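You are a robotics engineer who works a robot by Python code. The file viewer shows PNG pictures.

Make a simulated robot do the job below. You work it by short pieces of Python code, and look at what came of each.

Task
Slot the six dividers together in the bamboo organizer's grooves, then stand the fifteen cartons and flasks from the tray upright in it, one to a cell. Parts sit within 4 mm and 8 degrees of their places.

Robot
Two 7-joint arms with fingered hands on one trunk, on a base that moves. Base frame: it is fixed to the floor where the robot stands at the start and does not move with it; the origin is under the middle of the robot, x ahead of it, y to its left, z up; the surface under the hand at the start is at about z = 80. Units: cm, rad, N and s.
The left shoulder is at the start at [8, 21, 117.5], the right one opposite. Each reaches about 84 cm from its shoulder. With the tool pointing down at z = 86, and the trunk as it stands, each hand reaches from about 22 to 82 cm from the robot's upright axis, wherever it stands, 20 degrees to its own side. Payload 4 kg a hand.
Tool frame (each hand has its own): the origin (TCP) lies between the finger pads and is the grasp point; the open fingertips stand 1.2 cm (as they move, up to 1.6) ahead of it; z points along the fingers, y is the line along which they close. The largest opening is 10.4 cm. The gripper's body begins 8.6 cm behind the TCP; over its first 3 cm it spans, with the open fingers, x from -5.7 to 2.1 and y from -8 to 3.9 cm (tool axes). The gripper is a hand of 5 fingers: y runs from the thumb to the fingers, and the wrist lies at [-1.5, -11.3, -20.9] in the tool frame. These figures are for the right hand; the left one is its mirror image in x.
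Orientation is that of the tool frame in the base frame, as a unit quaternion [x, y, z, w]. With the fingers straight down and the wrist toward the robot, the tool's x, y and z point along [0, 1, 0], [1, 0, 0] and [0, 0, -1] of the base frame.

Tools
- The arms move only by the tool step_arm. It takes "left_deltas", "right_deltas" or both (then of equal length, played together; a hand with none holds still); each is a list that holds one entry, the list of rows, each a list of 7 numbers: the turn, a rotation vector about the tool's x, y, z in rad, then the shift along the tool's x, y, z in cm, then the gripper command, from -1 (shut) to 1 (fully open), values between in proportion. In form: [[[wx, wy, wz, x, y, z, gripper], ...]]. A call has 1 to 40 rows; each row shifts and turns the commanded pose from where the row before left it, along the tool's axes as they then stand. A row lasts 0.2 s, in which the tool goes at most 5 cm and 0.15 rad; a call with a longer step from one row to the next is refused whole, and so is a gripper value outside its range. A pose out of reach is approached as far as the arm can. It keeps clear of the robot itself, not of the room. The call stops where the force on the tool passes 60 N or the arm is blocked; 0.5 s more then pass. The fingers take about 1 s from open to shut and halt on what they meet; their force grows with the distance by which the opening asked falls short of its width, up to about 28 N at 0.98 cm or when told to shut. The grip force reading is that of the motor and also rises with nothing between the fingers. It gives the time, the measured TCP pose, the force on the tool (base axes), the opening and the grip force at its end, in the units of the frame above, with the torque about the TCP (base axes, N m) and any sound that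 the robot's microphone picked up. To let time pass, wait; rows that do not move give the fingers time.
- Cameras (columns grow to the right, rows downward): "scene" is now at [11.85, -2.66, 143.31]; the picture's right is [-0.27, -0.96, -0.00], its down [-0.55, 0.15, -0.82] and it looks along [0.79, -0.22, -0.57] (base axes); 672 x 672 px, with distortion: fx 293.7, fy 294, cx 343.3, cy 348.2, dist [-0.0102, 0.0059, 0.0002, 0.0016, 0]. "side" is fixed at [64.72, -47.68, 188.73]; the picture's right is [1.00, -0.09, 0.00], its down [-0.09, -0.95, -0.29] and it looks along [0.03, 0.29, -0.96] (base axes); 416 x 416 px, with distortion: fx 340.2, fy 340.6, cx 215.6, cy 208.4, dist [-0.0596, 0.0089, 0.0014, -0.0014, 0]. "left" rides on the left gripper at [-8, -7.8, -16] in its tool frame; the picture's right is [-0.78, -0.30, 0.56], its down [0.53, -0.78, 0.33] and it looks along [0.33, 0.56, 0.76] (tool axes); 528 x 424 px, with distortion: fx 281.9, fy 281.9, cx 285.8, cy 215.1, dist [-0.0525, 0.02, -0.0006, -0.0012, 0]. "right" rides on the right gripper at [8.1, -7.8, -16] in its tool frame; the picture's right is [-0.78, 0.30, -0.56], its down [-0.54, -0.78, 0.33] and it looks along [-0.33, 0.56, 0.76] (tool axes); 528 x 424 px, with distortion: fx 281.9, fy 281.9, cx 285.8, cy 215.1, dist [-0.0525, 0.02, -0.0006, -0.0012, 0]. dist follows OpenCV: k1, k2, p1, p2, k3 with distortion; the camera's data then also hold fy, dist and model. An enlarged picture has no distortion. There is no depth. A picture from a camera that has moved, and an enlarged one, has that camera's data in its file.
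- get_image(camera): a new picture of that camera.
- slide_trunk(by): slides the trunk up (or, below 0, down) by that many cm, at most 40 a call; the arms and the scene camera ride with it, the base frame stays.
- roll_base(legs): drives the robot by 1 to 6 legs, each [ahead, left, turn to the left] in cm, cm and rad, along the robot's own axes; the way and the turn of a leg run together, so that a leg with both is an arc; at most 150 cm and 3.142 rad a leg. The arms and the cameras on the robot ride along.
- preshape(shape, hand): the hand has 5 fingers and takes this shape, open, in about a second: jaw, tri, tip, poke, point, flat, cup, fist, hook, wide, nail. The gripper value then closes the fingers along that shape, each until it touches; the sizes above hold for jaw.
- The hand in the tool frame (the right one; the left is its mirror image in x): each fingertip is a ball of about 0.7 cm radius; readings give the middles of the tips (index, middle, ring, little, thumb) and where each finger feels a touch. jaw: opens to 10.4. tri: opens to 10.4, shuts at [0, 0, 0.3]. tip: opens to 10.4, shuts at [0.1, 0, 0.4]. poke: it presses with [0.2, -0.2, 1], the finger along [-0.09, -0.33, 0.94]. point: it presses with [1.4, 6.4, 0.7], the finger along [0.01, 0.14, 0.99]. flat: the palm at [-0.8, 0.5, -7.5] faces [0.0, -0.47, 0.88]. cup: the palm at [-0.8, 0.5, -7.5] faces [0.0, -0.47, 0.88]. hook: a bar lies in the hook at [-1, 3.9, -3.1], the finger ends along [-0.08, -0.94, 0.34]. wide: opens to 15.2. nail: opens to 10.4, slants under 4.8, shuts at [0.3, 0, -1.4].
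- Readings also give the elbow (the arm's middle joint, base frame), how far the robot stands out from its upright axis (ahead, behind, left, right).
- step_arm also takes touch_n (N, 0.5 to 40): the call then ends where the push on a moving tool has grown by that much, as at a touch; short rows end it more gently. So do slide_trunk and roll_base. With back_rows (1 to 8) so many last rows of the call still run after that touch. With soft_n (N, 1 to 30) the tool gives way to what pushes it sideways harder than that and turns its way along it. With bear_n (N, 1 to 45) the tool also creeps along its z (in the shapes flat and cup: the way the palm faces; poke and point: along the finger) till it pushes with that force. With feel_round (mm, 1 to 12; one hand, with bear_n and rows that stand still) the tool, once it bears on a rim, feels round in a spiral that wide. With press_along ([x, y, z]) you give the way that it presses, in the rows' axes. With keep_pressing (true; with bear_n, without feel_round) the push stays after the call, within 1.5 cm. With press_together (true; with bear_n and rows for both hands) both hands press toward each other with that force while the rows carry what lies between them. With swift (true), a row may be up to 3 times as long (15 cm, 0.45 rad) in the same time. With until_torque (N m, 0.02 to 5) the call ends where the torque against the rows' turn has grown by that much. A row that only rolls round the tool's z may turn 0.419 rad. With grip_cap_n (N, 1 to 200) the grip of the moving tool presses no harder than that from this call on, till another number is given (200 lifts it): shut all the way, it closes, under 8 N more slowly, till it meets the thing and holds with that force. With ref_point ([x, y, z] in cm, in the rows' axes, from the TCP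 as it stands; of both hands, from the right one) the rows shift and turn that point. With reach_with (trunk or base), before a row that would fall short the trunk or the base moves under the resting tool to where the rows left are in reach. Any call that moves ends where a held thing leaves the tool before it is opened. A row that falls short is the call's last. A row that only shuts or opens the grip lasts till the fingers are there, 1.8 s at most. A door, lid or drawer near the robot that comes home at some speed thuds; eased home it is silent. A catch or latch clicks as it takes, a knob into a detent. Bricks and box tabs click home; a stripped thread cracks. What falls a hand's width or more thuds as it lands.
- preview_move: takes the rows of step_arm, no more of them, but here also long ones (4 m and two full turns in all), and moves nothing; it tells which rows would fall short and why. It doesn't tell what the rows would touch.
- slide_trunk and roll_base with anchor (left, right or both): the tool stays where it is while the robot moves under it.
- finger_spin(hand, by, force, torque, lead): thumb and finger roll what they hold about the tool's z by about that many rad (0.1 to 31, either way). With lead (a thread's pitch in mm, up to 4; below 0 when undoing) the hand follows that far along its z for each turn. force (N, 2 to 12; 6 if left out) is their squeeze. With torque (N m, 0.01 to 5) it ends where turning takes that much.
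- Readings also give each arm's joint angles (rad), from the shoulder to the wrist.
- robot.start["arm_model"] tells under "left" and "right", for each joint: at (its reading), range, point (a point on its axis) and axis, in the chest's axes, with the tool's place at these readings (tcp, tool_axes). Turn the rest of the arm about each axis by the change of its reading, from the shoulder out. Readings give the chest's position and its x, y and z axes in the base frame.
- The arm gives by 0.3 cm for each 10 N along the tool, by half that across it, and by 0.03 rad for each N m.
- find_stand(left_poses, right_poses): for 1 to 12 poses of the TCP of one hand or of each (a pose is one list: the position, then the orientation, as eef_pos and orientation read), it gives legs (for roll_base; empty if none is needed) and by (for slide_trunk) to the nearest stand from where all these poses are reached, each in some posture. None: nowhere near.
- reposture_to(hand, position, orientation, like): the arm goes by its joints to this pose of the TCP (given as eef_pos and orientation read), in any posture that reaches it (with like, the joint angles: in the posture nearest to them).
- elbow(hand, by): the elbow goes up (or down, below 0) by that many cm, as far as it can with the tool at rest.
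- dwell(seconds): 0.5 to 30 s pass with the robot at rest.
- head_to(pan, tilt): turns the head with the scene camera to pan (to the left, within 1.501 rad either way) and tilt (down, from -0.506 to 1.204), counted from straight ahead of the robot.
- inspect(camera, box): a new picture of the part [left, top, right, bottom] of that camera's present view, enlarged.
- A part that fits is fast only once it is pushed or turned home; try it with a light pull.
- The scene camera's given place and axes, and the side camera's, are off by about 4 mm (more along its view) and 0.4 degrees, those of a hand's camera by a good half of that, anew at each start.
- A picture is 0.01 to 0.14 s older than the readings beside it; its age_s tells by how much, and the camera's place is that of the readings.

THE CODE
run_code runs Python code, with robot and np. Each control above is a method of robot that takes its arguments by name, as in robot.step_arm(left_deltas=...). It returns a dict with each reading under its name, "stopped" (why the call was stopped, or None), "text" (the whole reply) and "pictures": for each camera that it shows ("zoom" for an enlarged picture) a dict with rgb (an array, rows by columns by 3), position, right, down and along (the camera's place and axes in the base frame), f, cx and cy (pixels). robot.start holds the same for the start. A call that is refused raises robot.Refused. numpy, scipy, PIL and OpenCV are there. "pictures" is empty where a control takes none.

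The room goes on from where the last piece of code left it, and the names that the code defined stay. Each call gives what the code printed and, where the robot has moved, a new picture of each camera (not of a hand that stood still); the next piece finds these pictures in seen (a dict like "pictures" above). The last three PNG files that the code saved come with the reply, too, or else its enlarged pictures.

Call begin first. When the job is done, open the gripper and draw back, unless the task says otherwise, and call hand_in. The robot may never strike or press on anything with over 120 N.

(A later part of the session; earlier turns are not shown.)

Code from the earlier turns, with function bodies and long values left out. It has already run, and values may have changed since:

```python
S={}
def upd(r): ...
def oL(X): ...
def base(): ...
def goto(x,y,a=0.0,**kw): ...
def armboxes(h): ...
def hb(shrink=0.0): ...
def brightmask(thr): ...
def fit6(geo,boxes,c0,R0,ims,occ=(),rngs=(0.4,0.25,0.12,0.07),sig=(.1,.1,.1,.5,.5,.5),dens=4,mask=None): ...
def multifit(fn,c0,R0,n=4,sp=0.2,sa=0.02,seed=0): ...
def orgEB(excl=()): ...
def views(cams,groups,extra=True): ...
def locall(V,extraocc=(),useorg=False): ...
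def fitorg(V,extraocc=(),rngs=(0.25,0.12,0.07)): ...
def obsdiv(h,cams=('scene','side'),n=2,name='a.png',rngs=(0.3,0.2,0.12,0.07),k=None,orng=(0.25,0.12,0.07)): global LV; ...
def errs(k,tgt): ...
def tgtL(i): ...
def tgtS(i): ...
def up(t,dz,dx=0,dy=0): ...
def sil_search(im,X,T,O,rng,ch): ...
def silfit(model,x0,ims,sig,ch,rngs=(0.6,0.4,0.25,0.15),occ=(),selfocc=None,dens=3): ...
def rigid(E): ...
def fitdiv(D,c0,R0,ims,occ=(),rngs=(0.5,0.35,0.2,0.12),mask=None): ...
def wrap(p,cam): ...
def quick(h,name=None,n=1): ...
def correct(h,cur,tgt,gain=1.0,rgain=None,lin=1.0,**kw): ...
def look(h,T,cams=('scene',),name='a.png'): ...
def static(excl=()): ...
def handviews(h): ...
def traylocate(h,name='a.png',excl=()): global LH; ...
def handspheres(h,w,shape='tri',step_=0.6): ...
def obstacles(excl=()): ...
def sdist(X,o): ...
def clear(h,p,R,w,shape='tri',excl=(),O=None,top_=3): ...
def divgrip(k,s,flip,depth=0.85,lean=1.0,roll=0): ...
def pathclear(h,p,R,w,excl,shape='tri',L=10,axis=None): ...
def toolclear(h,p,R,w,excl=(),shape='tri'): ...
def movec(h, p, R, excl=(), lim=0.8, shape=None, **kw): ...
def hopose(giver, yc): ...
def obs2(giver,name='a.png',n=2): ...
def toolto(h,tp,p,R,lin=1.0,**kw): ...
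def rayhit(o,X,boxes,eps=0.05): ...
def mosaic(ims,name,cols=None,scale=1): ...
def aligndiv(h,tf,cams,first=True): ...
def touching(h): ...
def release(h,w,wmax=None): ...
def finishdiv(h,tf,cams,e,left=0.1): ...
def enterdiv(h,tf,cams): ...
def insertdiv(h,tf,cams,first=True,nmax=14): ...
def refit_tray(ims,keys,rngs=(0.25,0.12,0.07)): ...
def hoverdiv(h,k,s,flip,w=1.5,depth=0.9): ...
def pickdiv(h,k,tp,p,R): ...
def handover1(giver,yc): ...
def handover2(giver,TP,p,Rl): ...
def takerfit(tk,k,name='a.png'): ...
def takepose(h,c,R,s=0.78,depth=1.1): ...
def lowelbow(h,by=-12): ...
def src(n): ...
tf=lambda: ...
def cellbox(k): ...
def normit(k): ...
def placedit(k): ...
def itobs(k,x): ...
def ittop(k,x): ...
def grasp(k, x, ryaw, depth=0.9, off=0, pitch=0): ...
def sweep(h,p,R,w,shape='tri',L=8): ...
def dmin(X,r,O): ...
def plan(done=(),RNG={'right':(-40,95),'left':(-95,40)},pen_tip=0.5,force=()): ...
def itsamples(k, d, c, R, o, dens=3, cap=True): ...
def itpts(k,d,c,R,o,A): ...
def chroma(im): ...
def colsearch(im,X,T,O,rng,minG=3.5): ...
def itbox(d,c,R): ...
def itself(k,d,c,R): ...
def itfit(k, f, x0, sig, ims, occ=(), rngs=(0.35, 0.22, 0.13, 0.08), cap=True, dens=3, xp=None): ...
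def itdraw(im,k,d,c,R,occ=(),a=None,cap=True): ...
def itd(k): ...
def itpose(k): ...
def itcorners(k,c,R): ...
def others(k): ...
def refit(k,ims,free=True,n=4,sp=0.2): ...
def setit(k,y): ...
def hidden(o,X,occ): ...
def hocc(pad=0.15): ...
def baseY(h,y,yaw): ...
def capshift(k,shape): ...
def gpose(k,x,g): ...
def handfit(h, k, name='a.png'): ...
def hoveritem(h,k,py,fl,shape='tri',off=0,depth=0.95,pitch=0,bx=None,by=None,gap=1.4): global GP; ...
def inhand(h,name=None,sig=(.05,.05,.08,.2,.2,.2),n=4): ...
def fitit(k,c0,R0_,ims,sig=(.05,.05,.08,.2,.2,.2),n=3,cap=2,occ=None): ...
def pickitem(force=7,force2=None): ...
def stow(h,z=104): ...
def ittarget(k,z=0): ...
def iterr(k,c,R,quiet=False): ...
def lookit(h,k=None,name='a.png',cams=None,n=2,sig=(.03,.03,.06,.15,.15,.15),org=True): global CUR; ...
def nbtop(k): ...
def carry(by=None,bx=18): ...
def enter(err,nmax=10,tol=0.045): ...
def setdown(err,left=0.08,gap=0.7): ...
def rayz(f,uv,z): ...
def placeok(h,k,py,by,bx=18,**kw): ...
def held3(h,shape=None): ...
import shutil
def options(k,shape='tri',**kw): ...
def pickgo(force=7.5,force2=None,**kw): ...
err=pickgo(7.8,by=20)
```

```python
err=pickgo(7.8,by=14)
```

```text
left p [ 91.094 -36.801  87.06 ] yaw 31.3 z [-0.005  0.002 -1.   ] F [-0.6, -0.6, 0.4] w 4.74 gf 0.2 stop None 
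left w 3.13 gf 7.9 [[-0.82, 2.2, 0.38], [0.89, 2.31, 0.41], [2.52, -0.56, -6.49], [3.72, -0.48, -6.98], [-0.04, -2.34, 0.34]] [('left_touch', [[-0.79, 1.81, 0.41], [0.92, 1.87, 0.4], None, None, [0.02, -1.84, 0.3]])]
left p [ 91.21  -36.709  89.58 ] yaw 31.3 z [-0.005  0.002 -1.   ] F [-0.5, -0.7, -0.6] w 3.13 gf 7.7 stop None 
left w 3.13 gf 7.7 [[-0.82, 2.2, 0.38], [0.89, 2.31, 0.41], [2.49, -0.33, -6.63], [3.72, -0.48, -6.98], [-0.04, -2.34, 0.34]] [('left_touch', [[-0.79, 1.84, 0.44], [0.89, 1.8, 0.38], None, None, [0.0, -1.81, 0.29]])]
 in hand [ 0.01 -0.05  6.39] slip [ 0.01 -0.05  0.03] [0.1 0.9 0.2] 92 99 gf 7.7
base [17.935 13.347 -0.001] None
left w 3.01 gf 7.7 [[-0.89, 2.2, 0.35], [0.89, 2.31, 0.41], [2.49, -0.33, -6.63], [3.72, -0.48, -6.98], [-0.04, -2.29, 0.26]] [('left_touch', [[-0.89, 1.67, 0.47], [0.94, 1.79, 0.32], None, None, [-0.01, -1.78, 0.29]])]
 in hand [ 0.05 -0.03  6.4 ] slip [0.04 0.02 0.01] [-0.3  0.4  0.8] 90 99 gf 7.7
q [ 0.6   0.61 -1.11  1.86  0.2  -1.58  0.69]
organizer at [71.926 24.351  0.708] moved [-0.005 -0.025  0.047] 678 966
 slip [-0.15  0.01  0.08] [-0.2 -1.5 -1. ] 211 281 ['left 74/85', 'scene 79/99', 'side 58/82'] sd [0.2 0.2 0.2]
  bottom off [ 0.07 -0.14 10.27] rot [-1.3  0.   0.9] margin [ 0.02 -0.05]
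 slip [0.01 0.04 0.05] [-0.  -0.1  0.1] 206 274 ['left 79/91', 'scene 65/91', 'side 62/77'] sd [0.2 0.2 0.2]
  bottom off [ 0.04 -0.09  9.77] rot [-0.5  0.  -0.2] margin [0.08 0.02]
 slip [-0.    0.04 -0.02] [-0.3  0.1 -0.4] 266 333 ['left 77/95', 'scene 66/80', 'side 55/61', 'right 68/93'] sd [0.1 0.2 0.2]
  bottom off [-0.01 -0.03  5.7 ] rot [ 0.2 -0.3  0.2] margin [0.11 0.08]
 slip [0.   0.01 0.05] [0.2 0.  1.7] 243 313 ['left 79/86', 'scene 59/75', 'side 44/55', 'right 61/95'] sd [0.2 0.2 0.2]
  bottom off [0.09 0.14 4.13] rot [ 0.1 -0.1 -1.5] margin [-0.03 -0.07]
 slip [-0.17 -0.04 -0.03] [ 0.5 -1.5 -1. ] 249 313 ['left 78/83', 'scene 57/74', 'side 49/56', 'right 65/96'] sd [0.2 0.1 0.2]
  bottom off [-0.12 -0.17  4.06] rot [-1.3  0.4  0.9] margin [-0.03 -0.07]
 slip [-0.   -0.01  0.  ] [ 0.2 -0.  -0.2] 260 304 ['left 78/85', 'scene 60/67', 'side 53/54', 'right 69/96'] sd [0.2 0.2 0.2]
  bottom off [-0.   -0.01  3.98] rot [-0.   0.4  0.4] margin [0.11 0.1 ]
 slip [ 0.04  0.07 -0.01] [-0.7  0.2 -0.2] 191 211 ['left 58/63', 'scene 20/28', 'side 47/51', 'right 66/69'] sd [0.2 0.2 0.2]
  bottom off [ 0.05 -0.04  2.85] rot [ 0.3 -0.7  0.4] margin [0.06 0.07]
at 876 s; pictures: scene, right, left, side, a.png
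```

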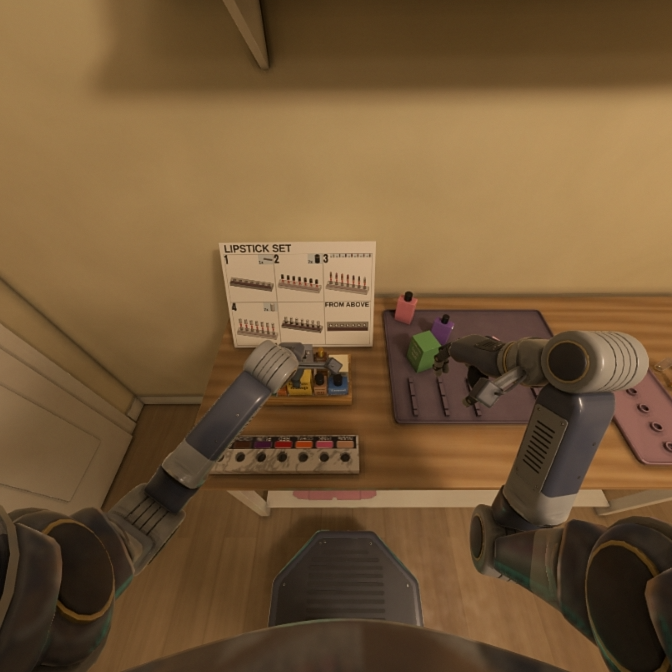

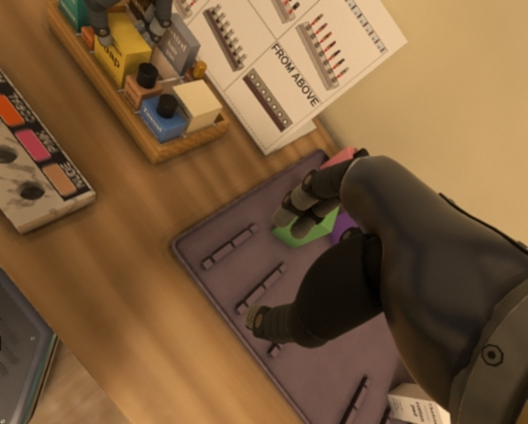

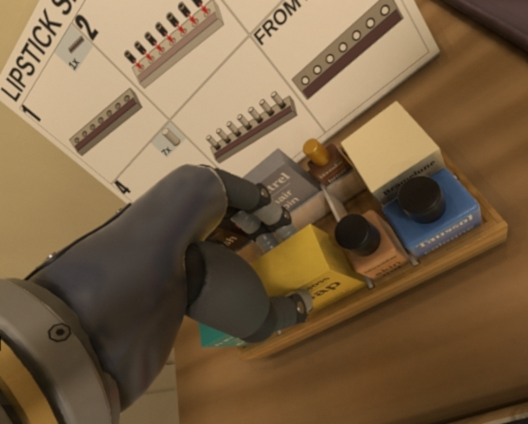

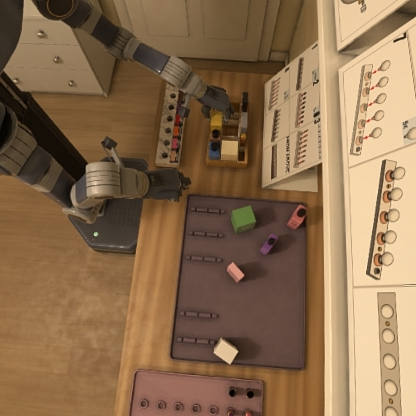

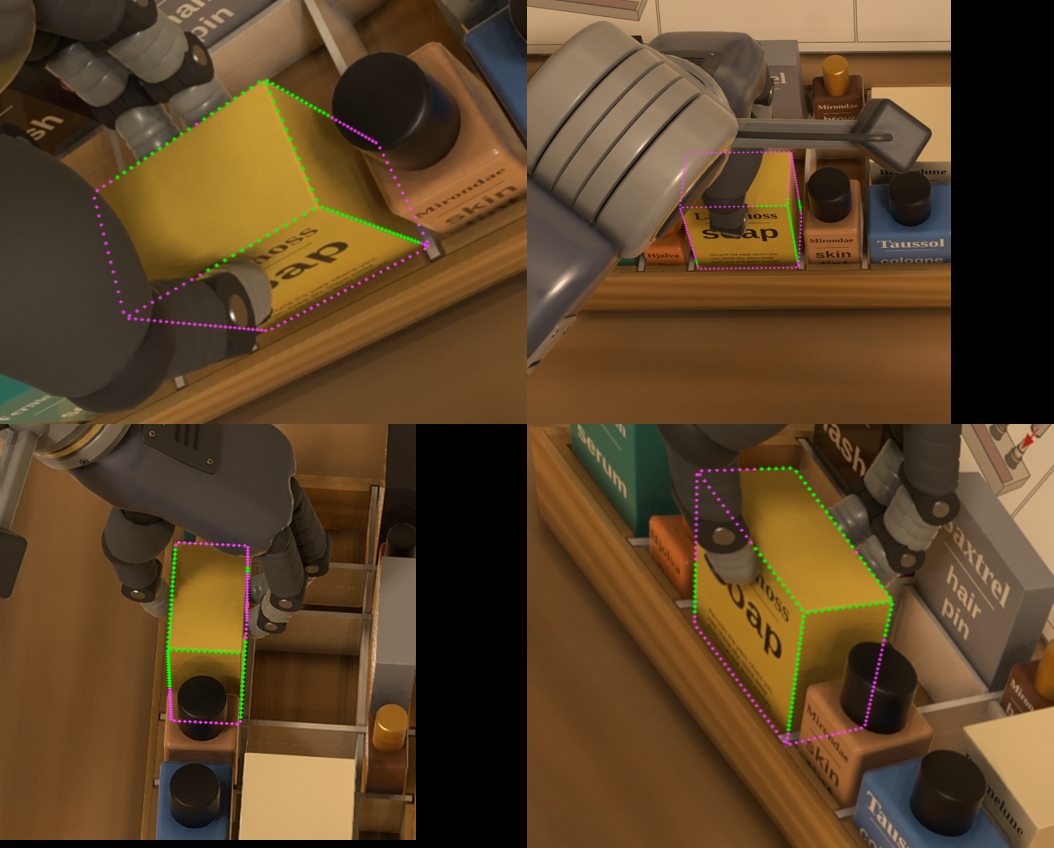

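```python
setdown(err);shutil.copy('a.png','b.png')
stow('left');options('white');options('green')
hoveritem('right','white',90,0,depth=0.95,by=-40)
```

```text
left p [67.775 25.192 87.31 ] yaw 0.7 z [ 0.001  0.03  -1.   ] F [0.8, 0.4, 0.1] w 3.13 gf 7.6 stop None 
left w 4.14 gf 0.0 [[-0.89, 2.86, 0.36], [0.88, 2.77, 0.4], [2.52, -0.75, -5.66], [3.7, -0.78, -6.18], [0.04, -2.9, 0.34]] []
left p [67.611 25.315 90.43 ] yaw 0.7 z [-0.     0.031 -1.   ] F [-0.6, 0.3, 0.3] w 4.14 gf 0.1 stop None 
 fit 171 202 ['left 52/58', 'scene 27/34', 'side 49/55', 'right 43/54']
  bottom off [0.1  0.06 0.07] rot [ 0.2 -0.7 -0.3] margin [0.02 0.05]
white left 0 0 pick yaw -29 (7.78, 'table', 'index') (-1.63, 'black', 'middle')
white right 0 0 pick yaw -29 (7.78, 'table', 'index') (-1.63, 'black', 'middle')
white right 90 0 pick yaw 61 (7.78, 'table', 'index') (1.66, 'black', 'ring')
green left -90 180 pick yaw 23 (6.1, 'purple', 'index') (1.82, 'grey', 'middle')
green left 0 0 pick yaw -67 (4.4, 'purplecap', 'middle') (-1.15, 'grey', 'index')
green right 90 0 pick yaw 23 (5.44, 'purplecap', 'little') (1.8, 'grey', 'middle')
pick yaw 61 clear [(7.78, 'table', 'index'), (14.53, 'pink', 'index')] place [(1.66, 'black', 'ring'), (1.81, 'teal', 'index')]
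base [ 18.365 -39.714  -0.   ] None
right w 5.36 gf 0.1 [[0.9, 3.44, 0.38], [-0.89, 3.38, 0.4], [-2.52, -0.64, -5.52], [-3.58, -0.83, -6.05], [-0.02, -3.54, 0.3]] []
 seen off by [ 0.03 -0.09  0.08  0.41] 123 127 sd [0.02 0.01 0.06 0.2 ]
 to go [-0.041 -0.079 -2.837] [0.038 0.233 0.406] q [ 0.07  0.69 -0.27  1.19  0.66 -1.42 -0.84]
at 891 s; pictures: scene, right, left, side, b.png, a.png
```

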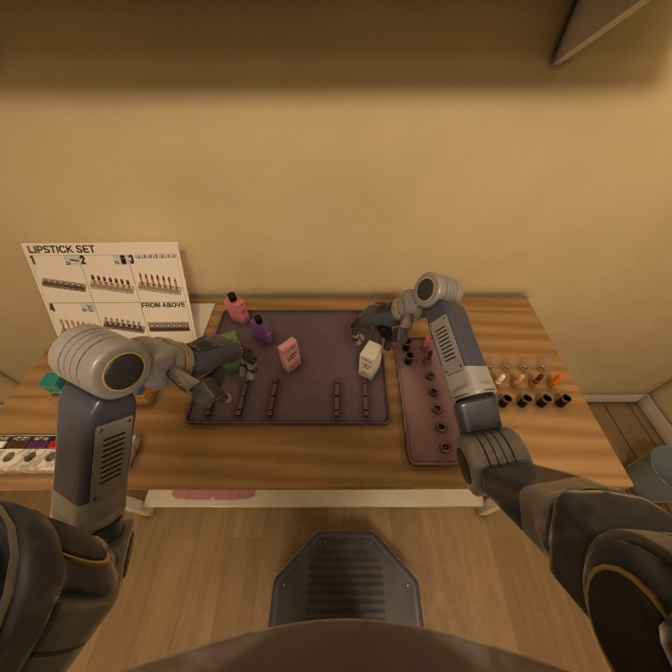

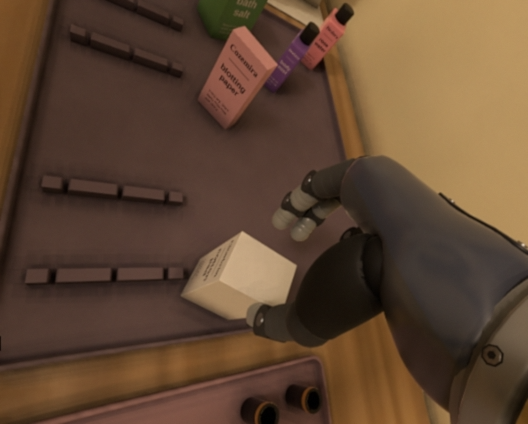

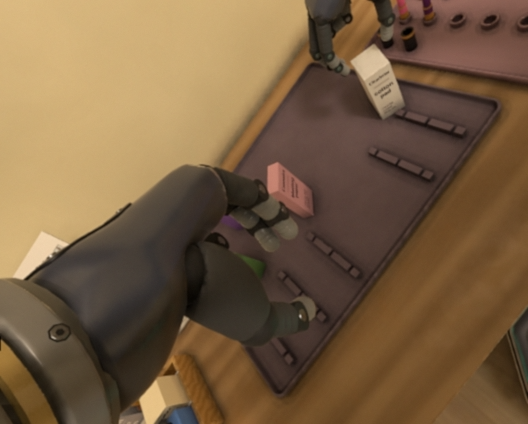

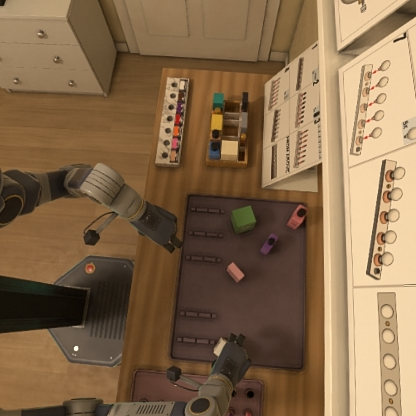

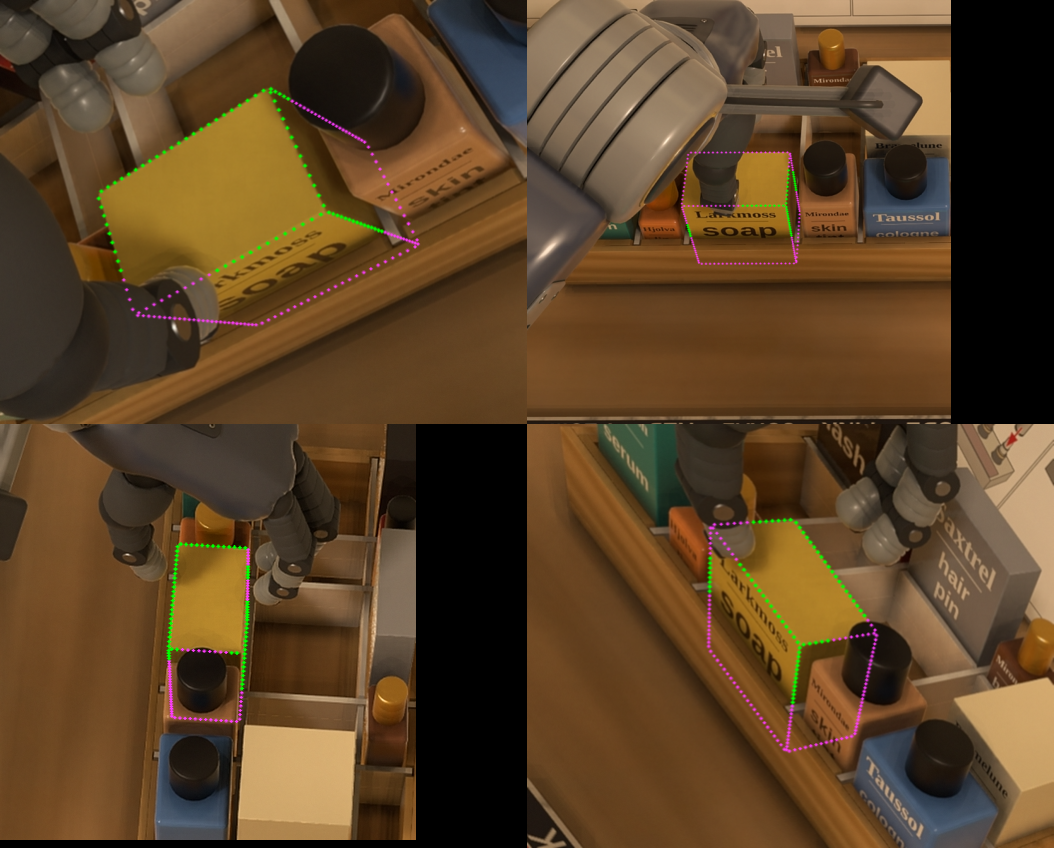

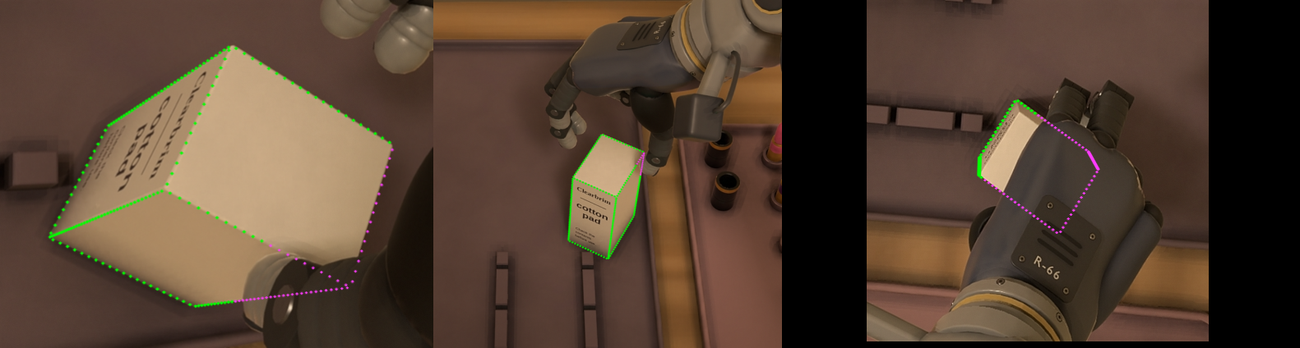

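```python
err=pickgo(7.8,by=31)
```

```text
right p [ 76.004 -46.295  89.73 ] yaw 61.1 z [ 0.002 -0.002 -1.   ] F [0.2, 0.9, -0.2] w 5.36 gf 0.1 stop None 
right w 3.58 gf 7.1 [[0.89, 2.51, 0.48], [-0.89, 2.42, 0.39], [-2.54, -0.65, -6.34], [-3.65, -0.77, -6.84], [-0.02, -2.7, 0.26]] [('right_touch', [[0.93, 1.97, 0.31], [-0.88, 1.92, 0.4], None, None, [0.03, -2.03, 0.29]])]
right p [ 76.032 -46.28   92.18 ] yaw 61.1 z [ 0.002 -0.002 -1.   ] F [0.4, -0.3, -1.2] w 3.58 gf 7.9 stop None 
right w 3.58 gf 7.9 [[0.89, 2.51, 0.48], [-0.89, 2.42, 0.39], [-2.51, -0.51, -6.51], [-3.77, -0.61, -7.01], [-0.02, -2.7, 0.26]] [('right_touch', [[0.88, 1.96, 0.43], [-0.88, 1.82, 0.39], None, None, [0.07, -2.05, 0.22]])]
 in hand [ 0.02 -0.07  8.94] slip [ 0.02 -0.07  0.04] [ 0.2 -0.   0.2] 118 121 gf 7.9
base [18.047 31.137 -0.007] None
right w 3.58 gf 7.5 [[0.89, 2.51, 0.48], [-0.89, 2.42, 0.39], [-2.51, -0.51, -6.51], [-3.77, -0.61, -7.01], [-0.02, -2.7, 0.26]] [('right_touch', [[0.94, 1.91, 0.4], [-0.91, 1.93, 0.33], None, None, [0.03, -2.12, 0.32]])]
 in hand [ 0.02 -0.06  8.97] slip [-0.01  0.01  0.03] [ 0.  -0.1  0.7] 101 121 gf 7.5
q [-0.1   0.95 -0.31  1.04  0.88 -1.67 -1.06]
 slip [-0.02  0.03  0.05] [-0.1  0.1 -0.4] 369 428 ['right 109/118', 'scene 111/115', 'side 35/45', 'left 114/134'] sd [0.1 0.1 0.2]
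  bottom off [ 0.12  0.13 10.89] rot [ 0.2 -0.2  0.5] margin [-0.02 -0.01]
 slip [ 0. -0.  0.] [-0.1 -0.1  0. ] 325 400 ['right 105/120', 'scene 89/102', 'side 16/49', 'left 115/125'] sd [0.1 0.1 0.2]
  bottom off [0.07 0.13 7.01] rot [ 0.2 -0.3 -0. ] margin [0.05 0.02]
 slip [ 0.02 -0.01 -0.  ] [0.2 0.1 0.4] 293 345 ['right 91/101', 'scene 81/82', 'side 36/45', 'left 85/111'] sd [0.1 0.1 0.1]
  bottom off [-0.14  0.04  4.13] rot [-0.1  0.5 -0.5] margin [-0.04  0.09]
 slip [-0.    0.01 -0.02] [-0.2 -0.1 -0.3] 298 366 ['right 91/105', 'scene 77/90', 'side 35/46', 'left 95/114'] sd [0.1 0.2 0.2]
  bottom off [ 0.01 -0.07  4.  ] rot [ 0.1 -0.   0.4] margin [0.1  0.06]
 slip [-0.03  0.04 -0.02] [-0.2 -0.2  0. ] 217 276 ['right 68/76', 'scene 76/86', 'side 4/19', 'left 69/77'] sd [0.2 0.2 0.2]
  bottom off [-0.02  0.01  2.74] rot [ 0.4 -0.3  0.3] margin [0.09 0.13]
at 910 s; pictures: scene, right, left, side, a.png
```

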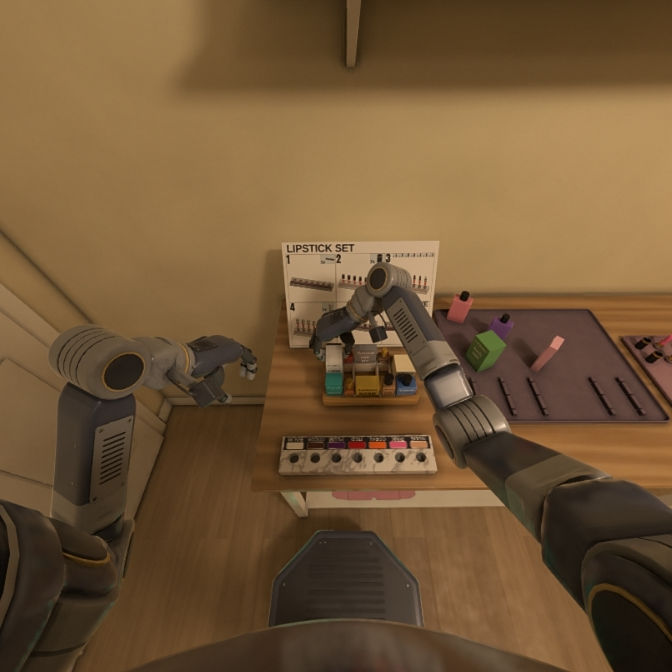

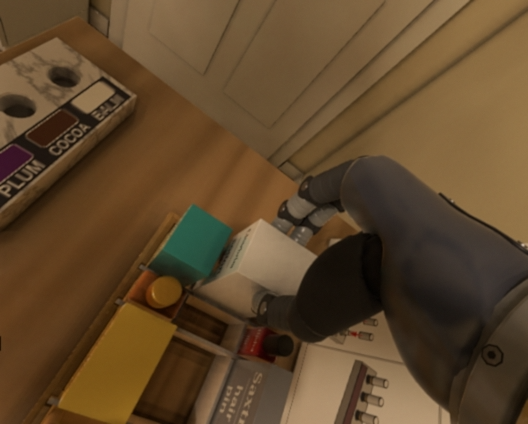

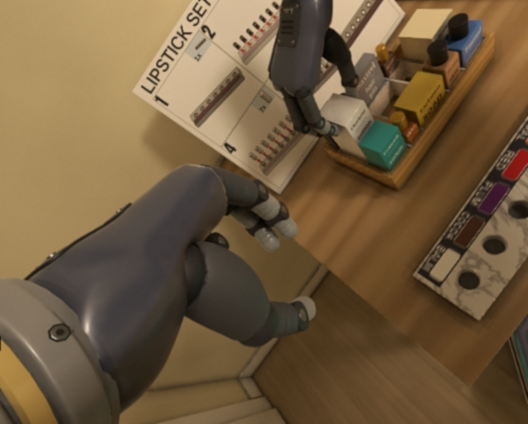

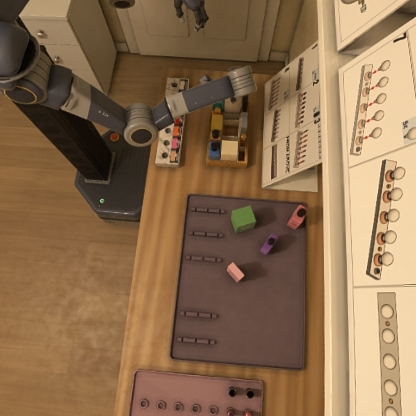

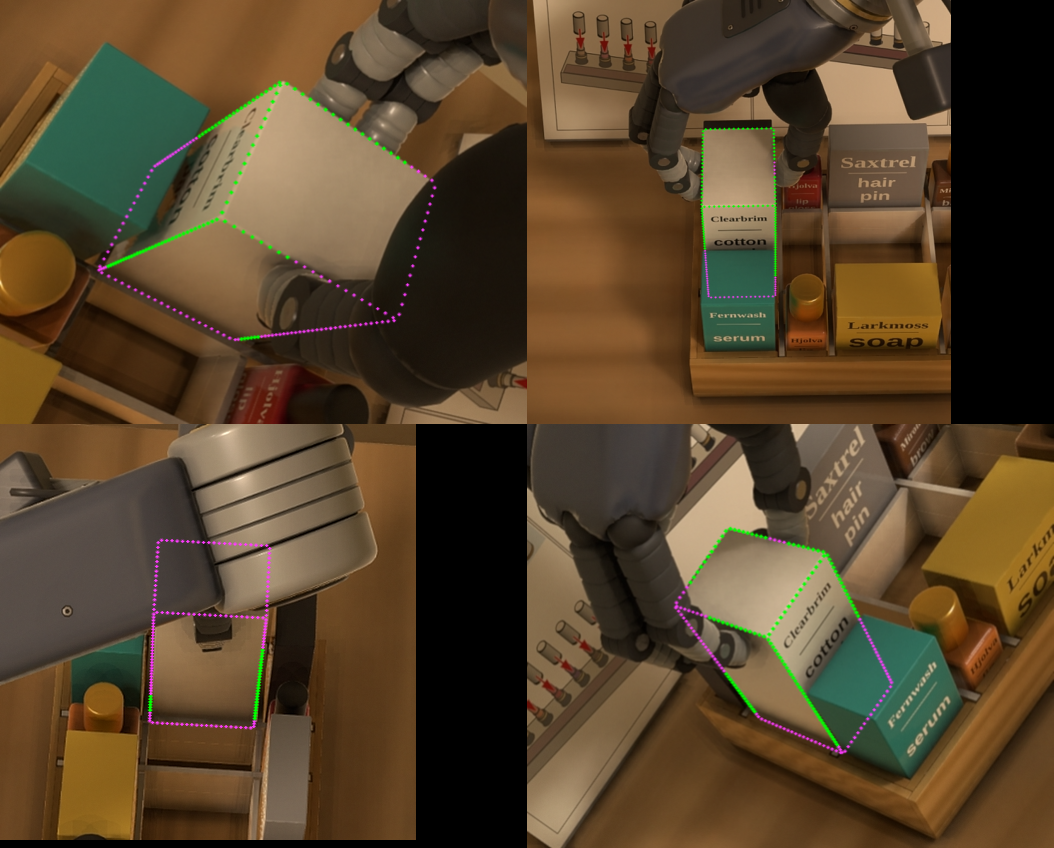

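```python
setdown(err)
stow('right')
for pitch in(-10,0,10): print(pitch);options('green',pitch=pitch)
```

```text
right p [72.575 33.735 89.95 ] yaw 91.2 z [-0.005 -0.009 -1.   ] F [-0.8, -0.3, -0.5] w 3.63 gf 7.9 stop None 
right w 4.71 gf 0.1 [[0.88, 3.0, 0.38], [-0.89, 3.12, 0.39], [-2.51, -0.63, -5.67], [-3.76, -0.79, -6.28], [0.05, -3.23, 0.26]] []
right p [72.67  33.599 92.99 ] yaw 91.3 z [-0.001 -0.006 -1.   ] F [-0.3, 0.5, 0.1] w 4.69 gf 0.0 stop None 
 fit 197 261 ['right 67/71', 'scene 46/70', 'side 17/32', 'left 67/79']
  bottom off [-0.03 -0.1   0.12] rot [ 0.1 -0.2  0.5] margin [0.07 0.02]
-10
green left -90 180 pick yaw 23 (6.26, 'purple', 'index') (0.76, 'white', 'thumb')
green left 0 0 pick yaw -67 (4.79, 'purplecap', 'middle') (-0.51, 'grey', 'index')
green right 90 0 pick yaw 23 (6.0, 'purplecap', 'little') (1.37, 'white', 'middle')
0
green left -90 180 pick yaw 23 (6.1, 'purple', 'index') (1.33, 'white', 'thumb')
green left 0 0 pick yaw -67 (4.4, 'purplecap', 'middle') (-1.15, 'grey', 'index')
green right 90 0 pick yaw 23 (5.44, 'purplecap', 'little') (0.61, 'white', 'middle')
10
green left -90 180 pick yaw 23 (5.92, 'purple', 'index') (1.51, 'cream', 'middle')
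green left 0 0 pick yaw -67 (3.87, 'purplecap', 'middle') (-1.48, 'grey', 'middle')
green right 90 0 pick yaw 23 (4.89, 'purplecap', 'little') (0.13, 'white', 'middle')
at 918 s; pictures: scene, right, side, a.png
```

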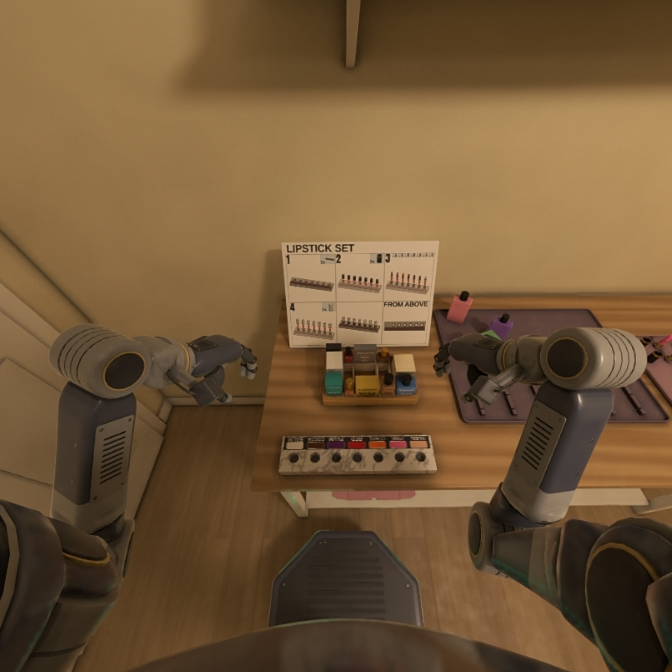

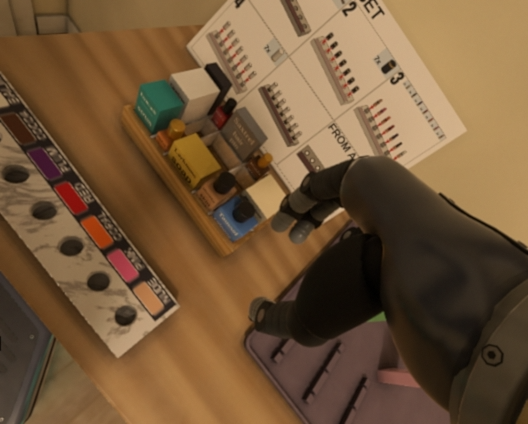

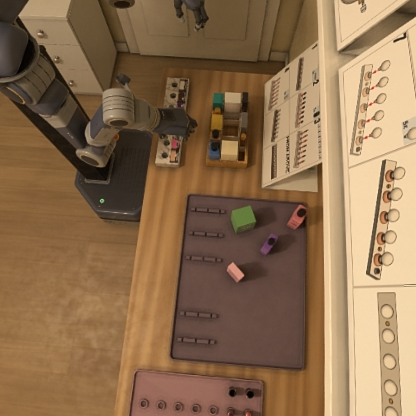

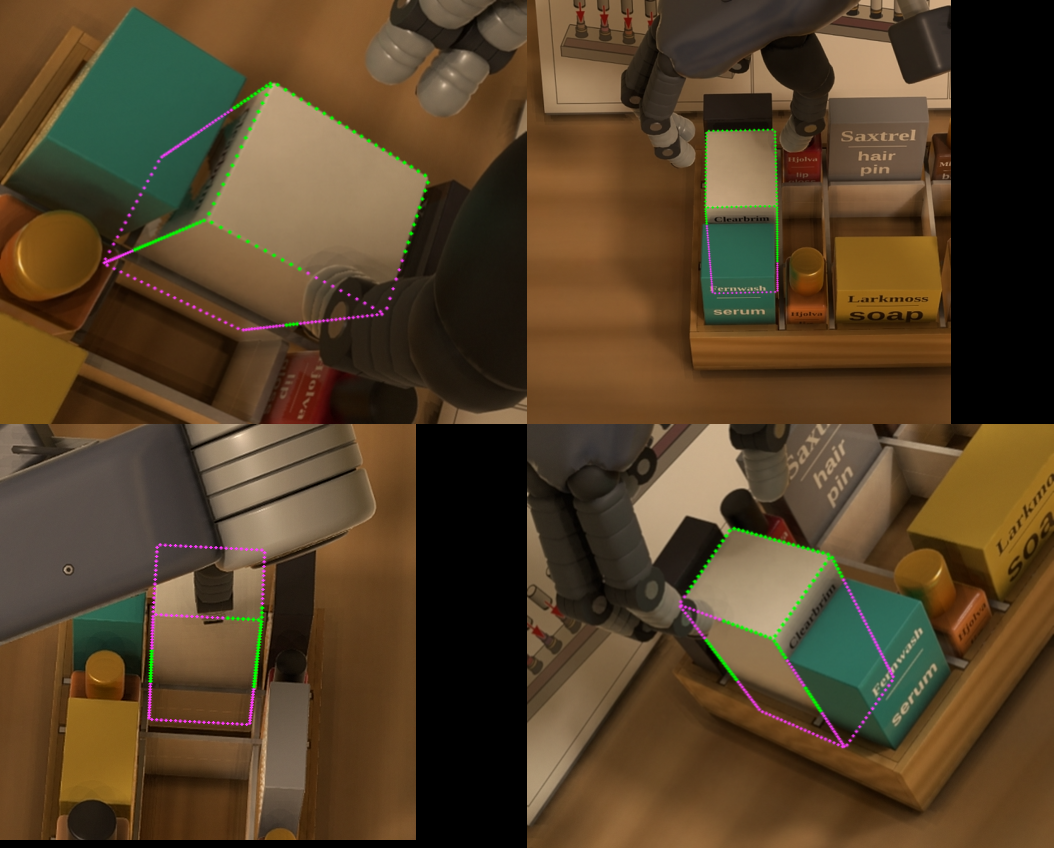

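```python
hoveritem('left','green',-90,180,depth=1.0)
```

```text
pick yaw 23 clear [(6.08, 'purple', 'index'), (7.08, 'purplecap', 'index')] place [(1.31, 'white', 'thumb'), (1.82, 'grey', 'middle')]
base [ 18.107 -28.346  -0.001] None
left w 7.22 gf 0.1 [[-0.95, 4.37, 0.41], [0.88, 4.28, 0.39], [2.52, -0.75, -5.66], [3.7, -0.78, -6.18], [-0.02, -4.41, 0.26]] []
 seen off by [ 0.26  0.06  0.08 -0.77] 153 154 sd [0.01 0.02 0.04 0.15]
 to go [-0.084 -0.1   -2.897] [ 0.106  0.232 -0.755] q [ 0.51  0.75 -0.98  1.39  0.13 -1.39  0.87]
at 926 s; pictures: scene, right, left, side, a.png
```

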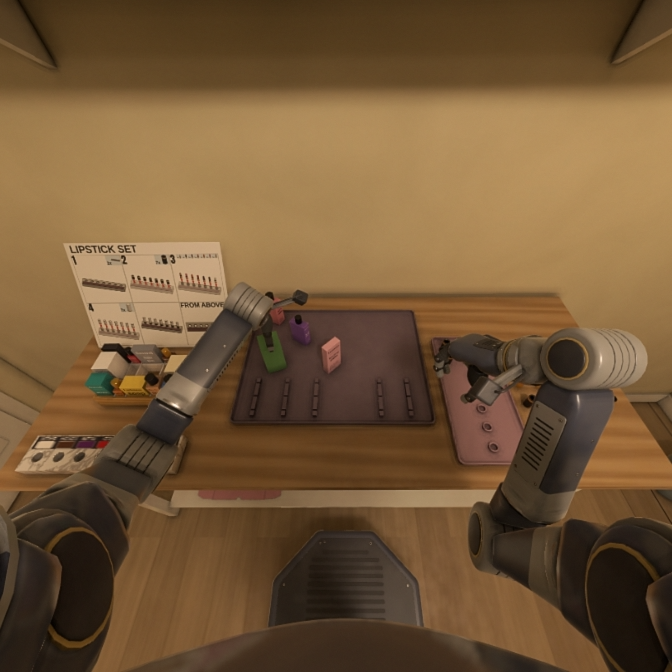

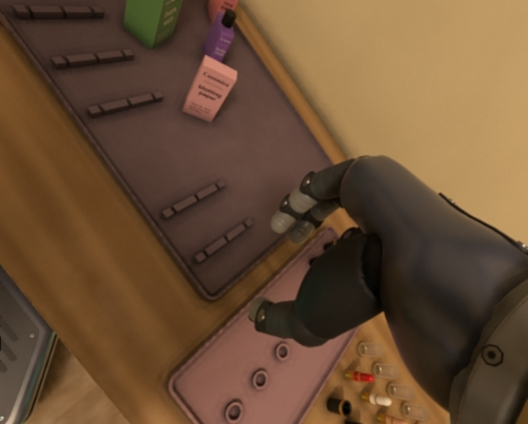

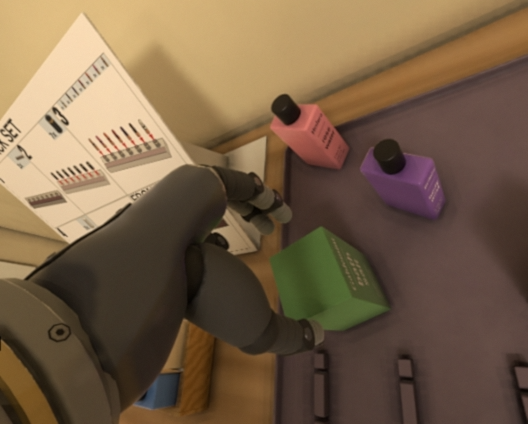

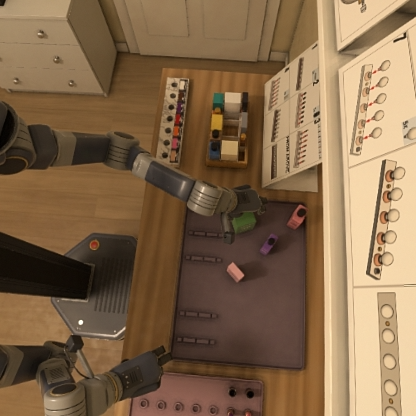

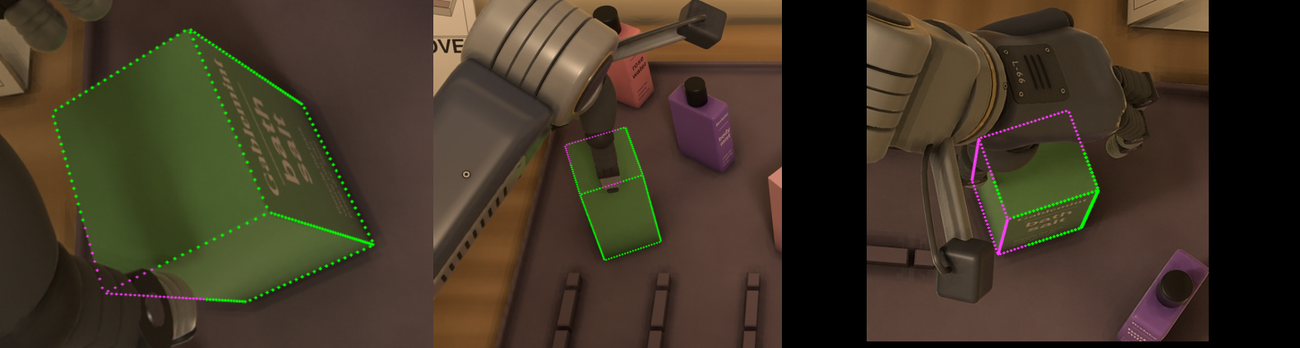

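```python
pickitem(7.8)
upd(robot.dwell(seconds=1.5));print(S.get('left_mean force'));inhand('left','a.png')
```

```text
left p [78.692 -7.814 89.92 ] yaw 22.2 z [ 0.003  0.001 -1.   ] F [0.1, -0.3, 0.5] w 7.22 gf 0.1 stop None 
left w 5.28 gf 7.1 [[-0.85, 3.2, 0.35], [1.0, 3.14, 0.39], [2.5, -0.57, -6.42], [3.66, -0.61, -6.95], [0.02, -3.71, 0.37]] [('left_touch', [[-0.92, 2.74, 0.44], [0.9, 2.78, 0.31], None, None, [-0.01, -3.07, 0.23]])]
left p [78.564 -7.836 92.39 ] yaw 21.9 z [ 0.001  0.006 -1.   ] F [-0.9, -0.8, -0.1] w 5.24 gf 7.8 stop None 
left w 5.24 gf 7.8 [[-0.85, 3.2, 0.35], [1.0, 3.14, 0.39], [2.54, -0.42, -6.58], [3.71, -0.52, -7.12], [0.02, -3.71, 0.37]] [('left_touch', [[-0.9, 2.76, 0.4], [0.94, 2.65, 0.47], None, None, [-0.05, -3.1, 0.32]])]
 in hand [ 0.16 -0.25  9.36] slip [ 0.16 -0.25  0.08] [0.4 0.8 0.7] 129 138 gf 7.8
[-0.16, -0.11, -1.33]
 in hand [ 0.08 -0.25  9.36] slip [-0.08  0.    0.  ] [ 0.  -0.2 -0.9] 132 140 gf 7.8
at 933 s; pictures: scene, left, side, a.png
```

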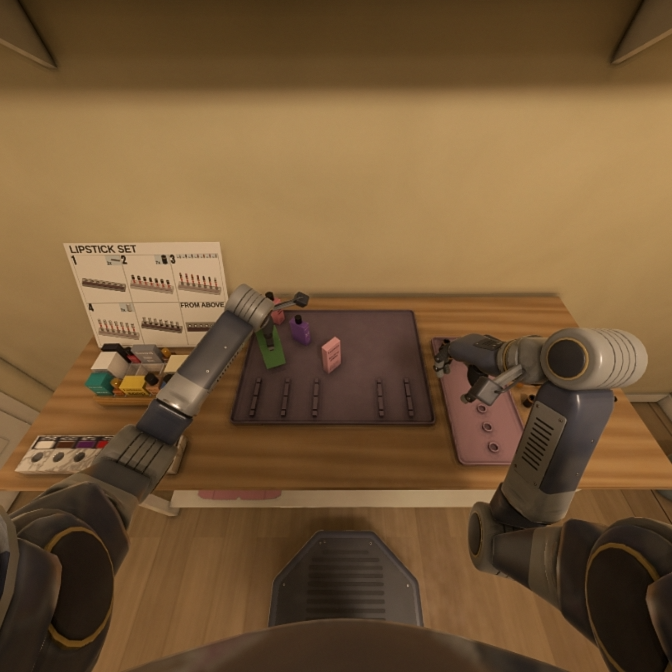

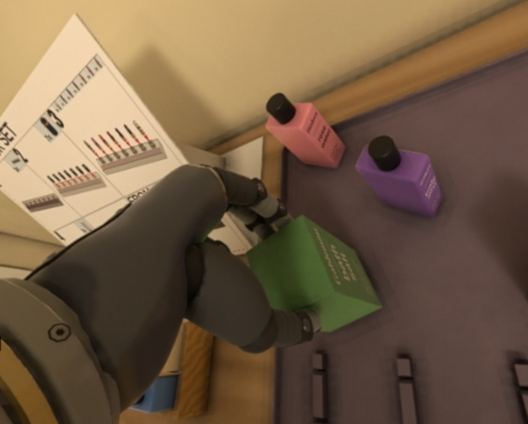

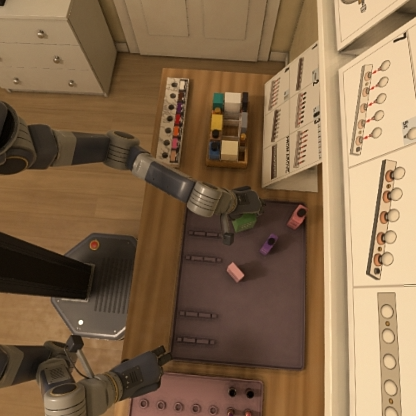

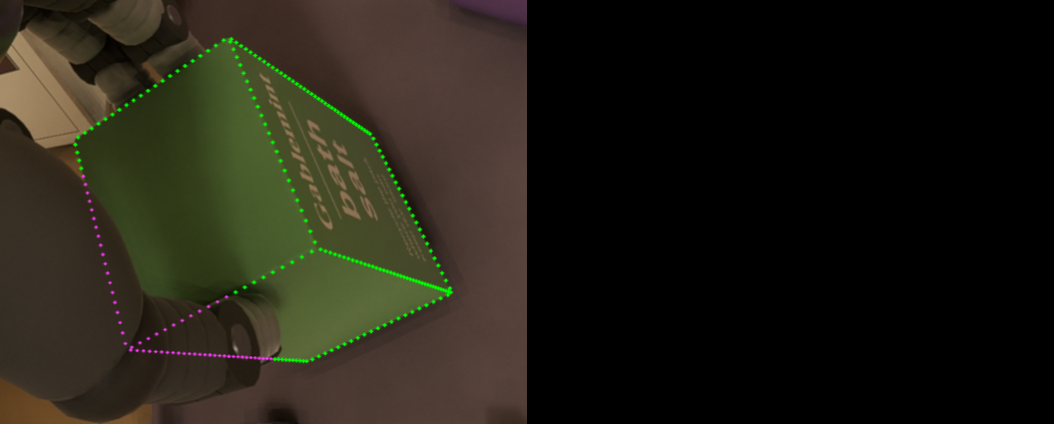

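```python
err=enter(carry(by=22))
```

```text
base [18.052 22.009 -0.   ] None
left w 5.25 gf 7.5 [[-0.85, 3.2, 0.35], [0.85, 3.3, 0.4], [2.54, -0.42, -6.58], [3.71, -0.52, -7.12], [-0.02, -3.57, 0.38]] [('left_touch', [[-0.86, 2.7, 0.37], [0.89, 2.69, 0.38], None, None, [0.02, -3.09, 0.39]])]
 in hand [ 0.17 -0.21  9.44] slip [0.09 0.04 0.08] [0.2 0.1 0.8] 133 137 gf 7.5
q [ 0.3   1.05 -0.9   1.14  1.34 -1.48 -0.95]
organizer at [71.926 24.393  0.709] moved [0.003 0.042 0.033] 589 978
 slip [-0.01 -0.02 -0.06] [ 0.1  0.  -0. ] 376 495 ['left 124/130', 'scene 114/133', 'side 44/80', 'right 94/116'] sd [0.1 0.1 0.1]
  bottom off [ 0.08 -0.01 10.43] rot [-0.3 -0.1  0.1] margin [0.04 0.12]
 slip [-0.31  0.05  0.07] [-0.5 -2.1  0.3] 401 482 ['left 131/136', 'scene 93/117', 'side 81/95', 'right 96/120'] sd [0.1 0.1 0.1]
  bottom off [-0.26  0.07  6.5 ] rot [-0.3  2.  -0.2] margin [-0.14  0.05]
 slip [-0.18 -0.   -0.02] [ 0.1 -0.9 -0.9] 347 424 ['left 113/115', 'scene 90/103', 'side 84/93', 'right 60/94'] sd [0.1 0.1 0.1]
  bottom off [-0.28 -0.07  4.19] rot [-0.2  1.3  0.8] margin [-0.19  0.03]
 slip [ 0.03  0.01 -0.  ] [0.  0.2 0. ] 335 417 ['left 110/117', 'scene 87/98', 'side 49/90', 'right 89/107'] sd [0.1 0.1 0.1]
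  bottom off [-0.03 -0.03  4.05] rot [ 0.3 -0.2  0.2] margin [0.09 0.09]
 slip [ 0.04  0.02 -0.01] [-0.2 -0.1  1.2] 303 350 ['left 87/93', 'scene 85/91', 'side 57/71', 'right 74/93'] sd [0.2 0.2 0.2]
  bottom off [0.06 0.02 2.74] rot [ 0.1 -0.1 -1. ] margin [0.02 0.07]
at 949 s; pictures: scene, right, left, side, a.png
```

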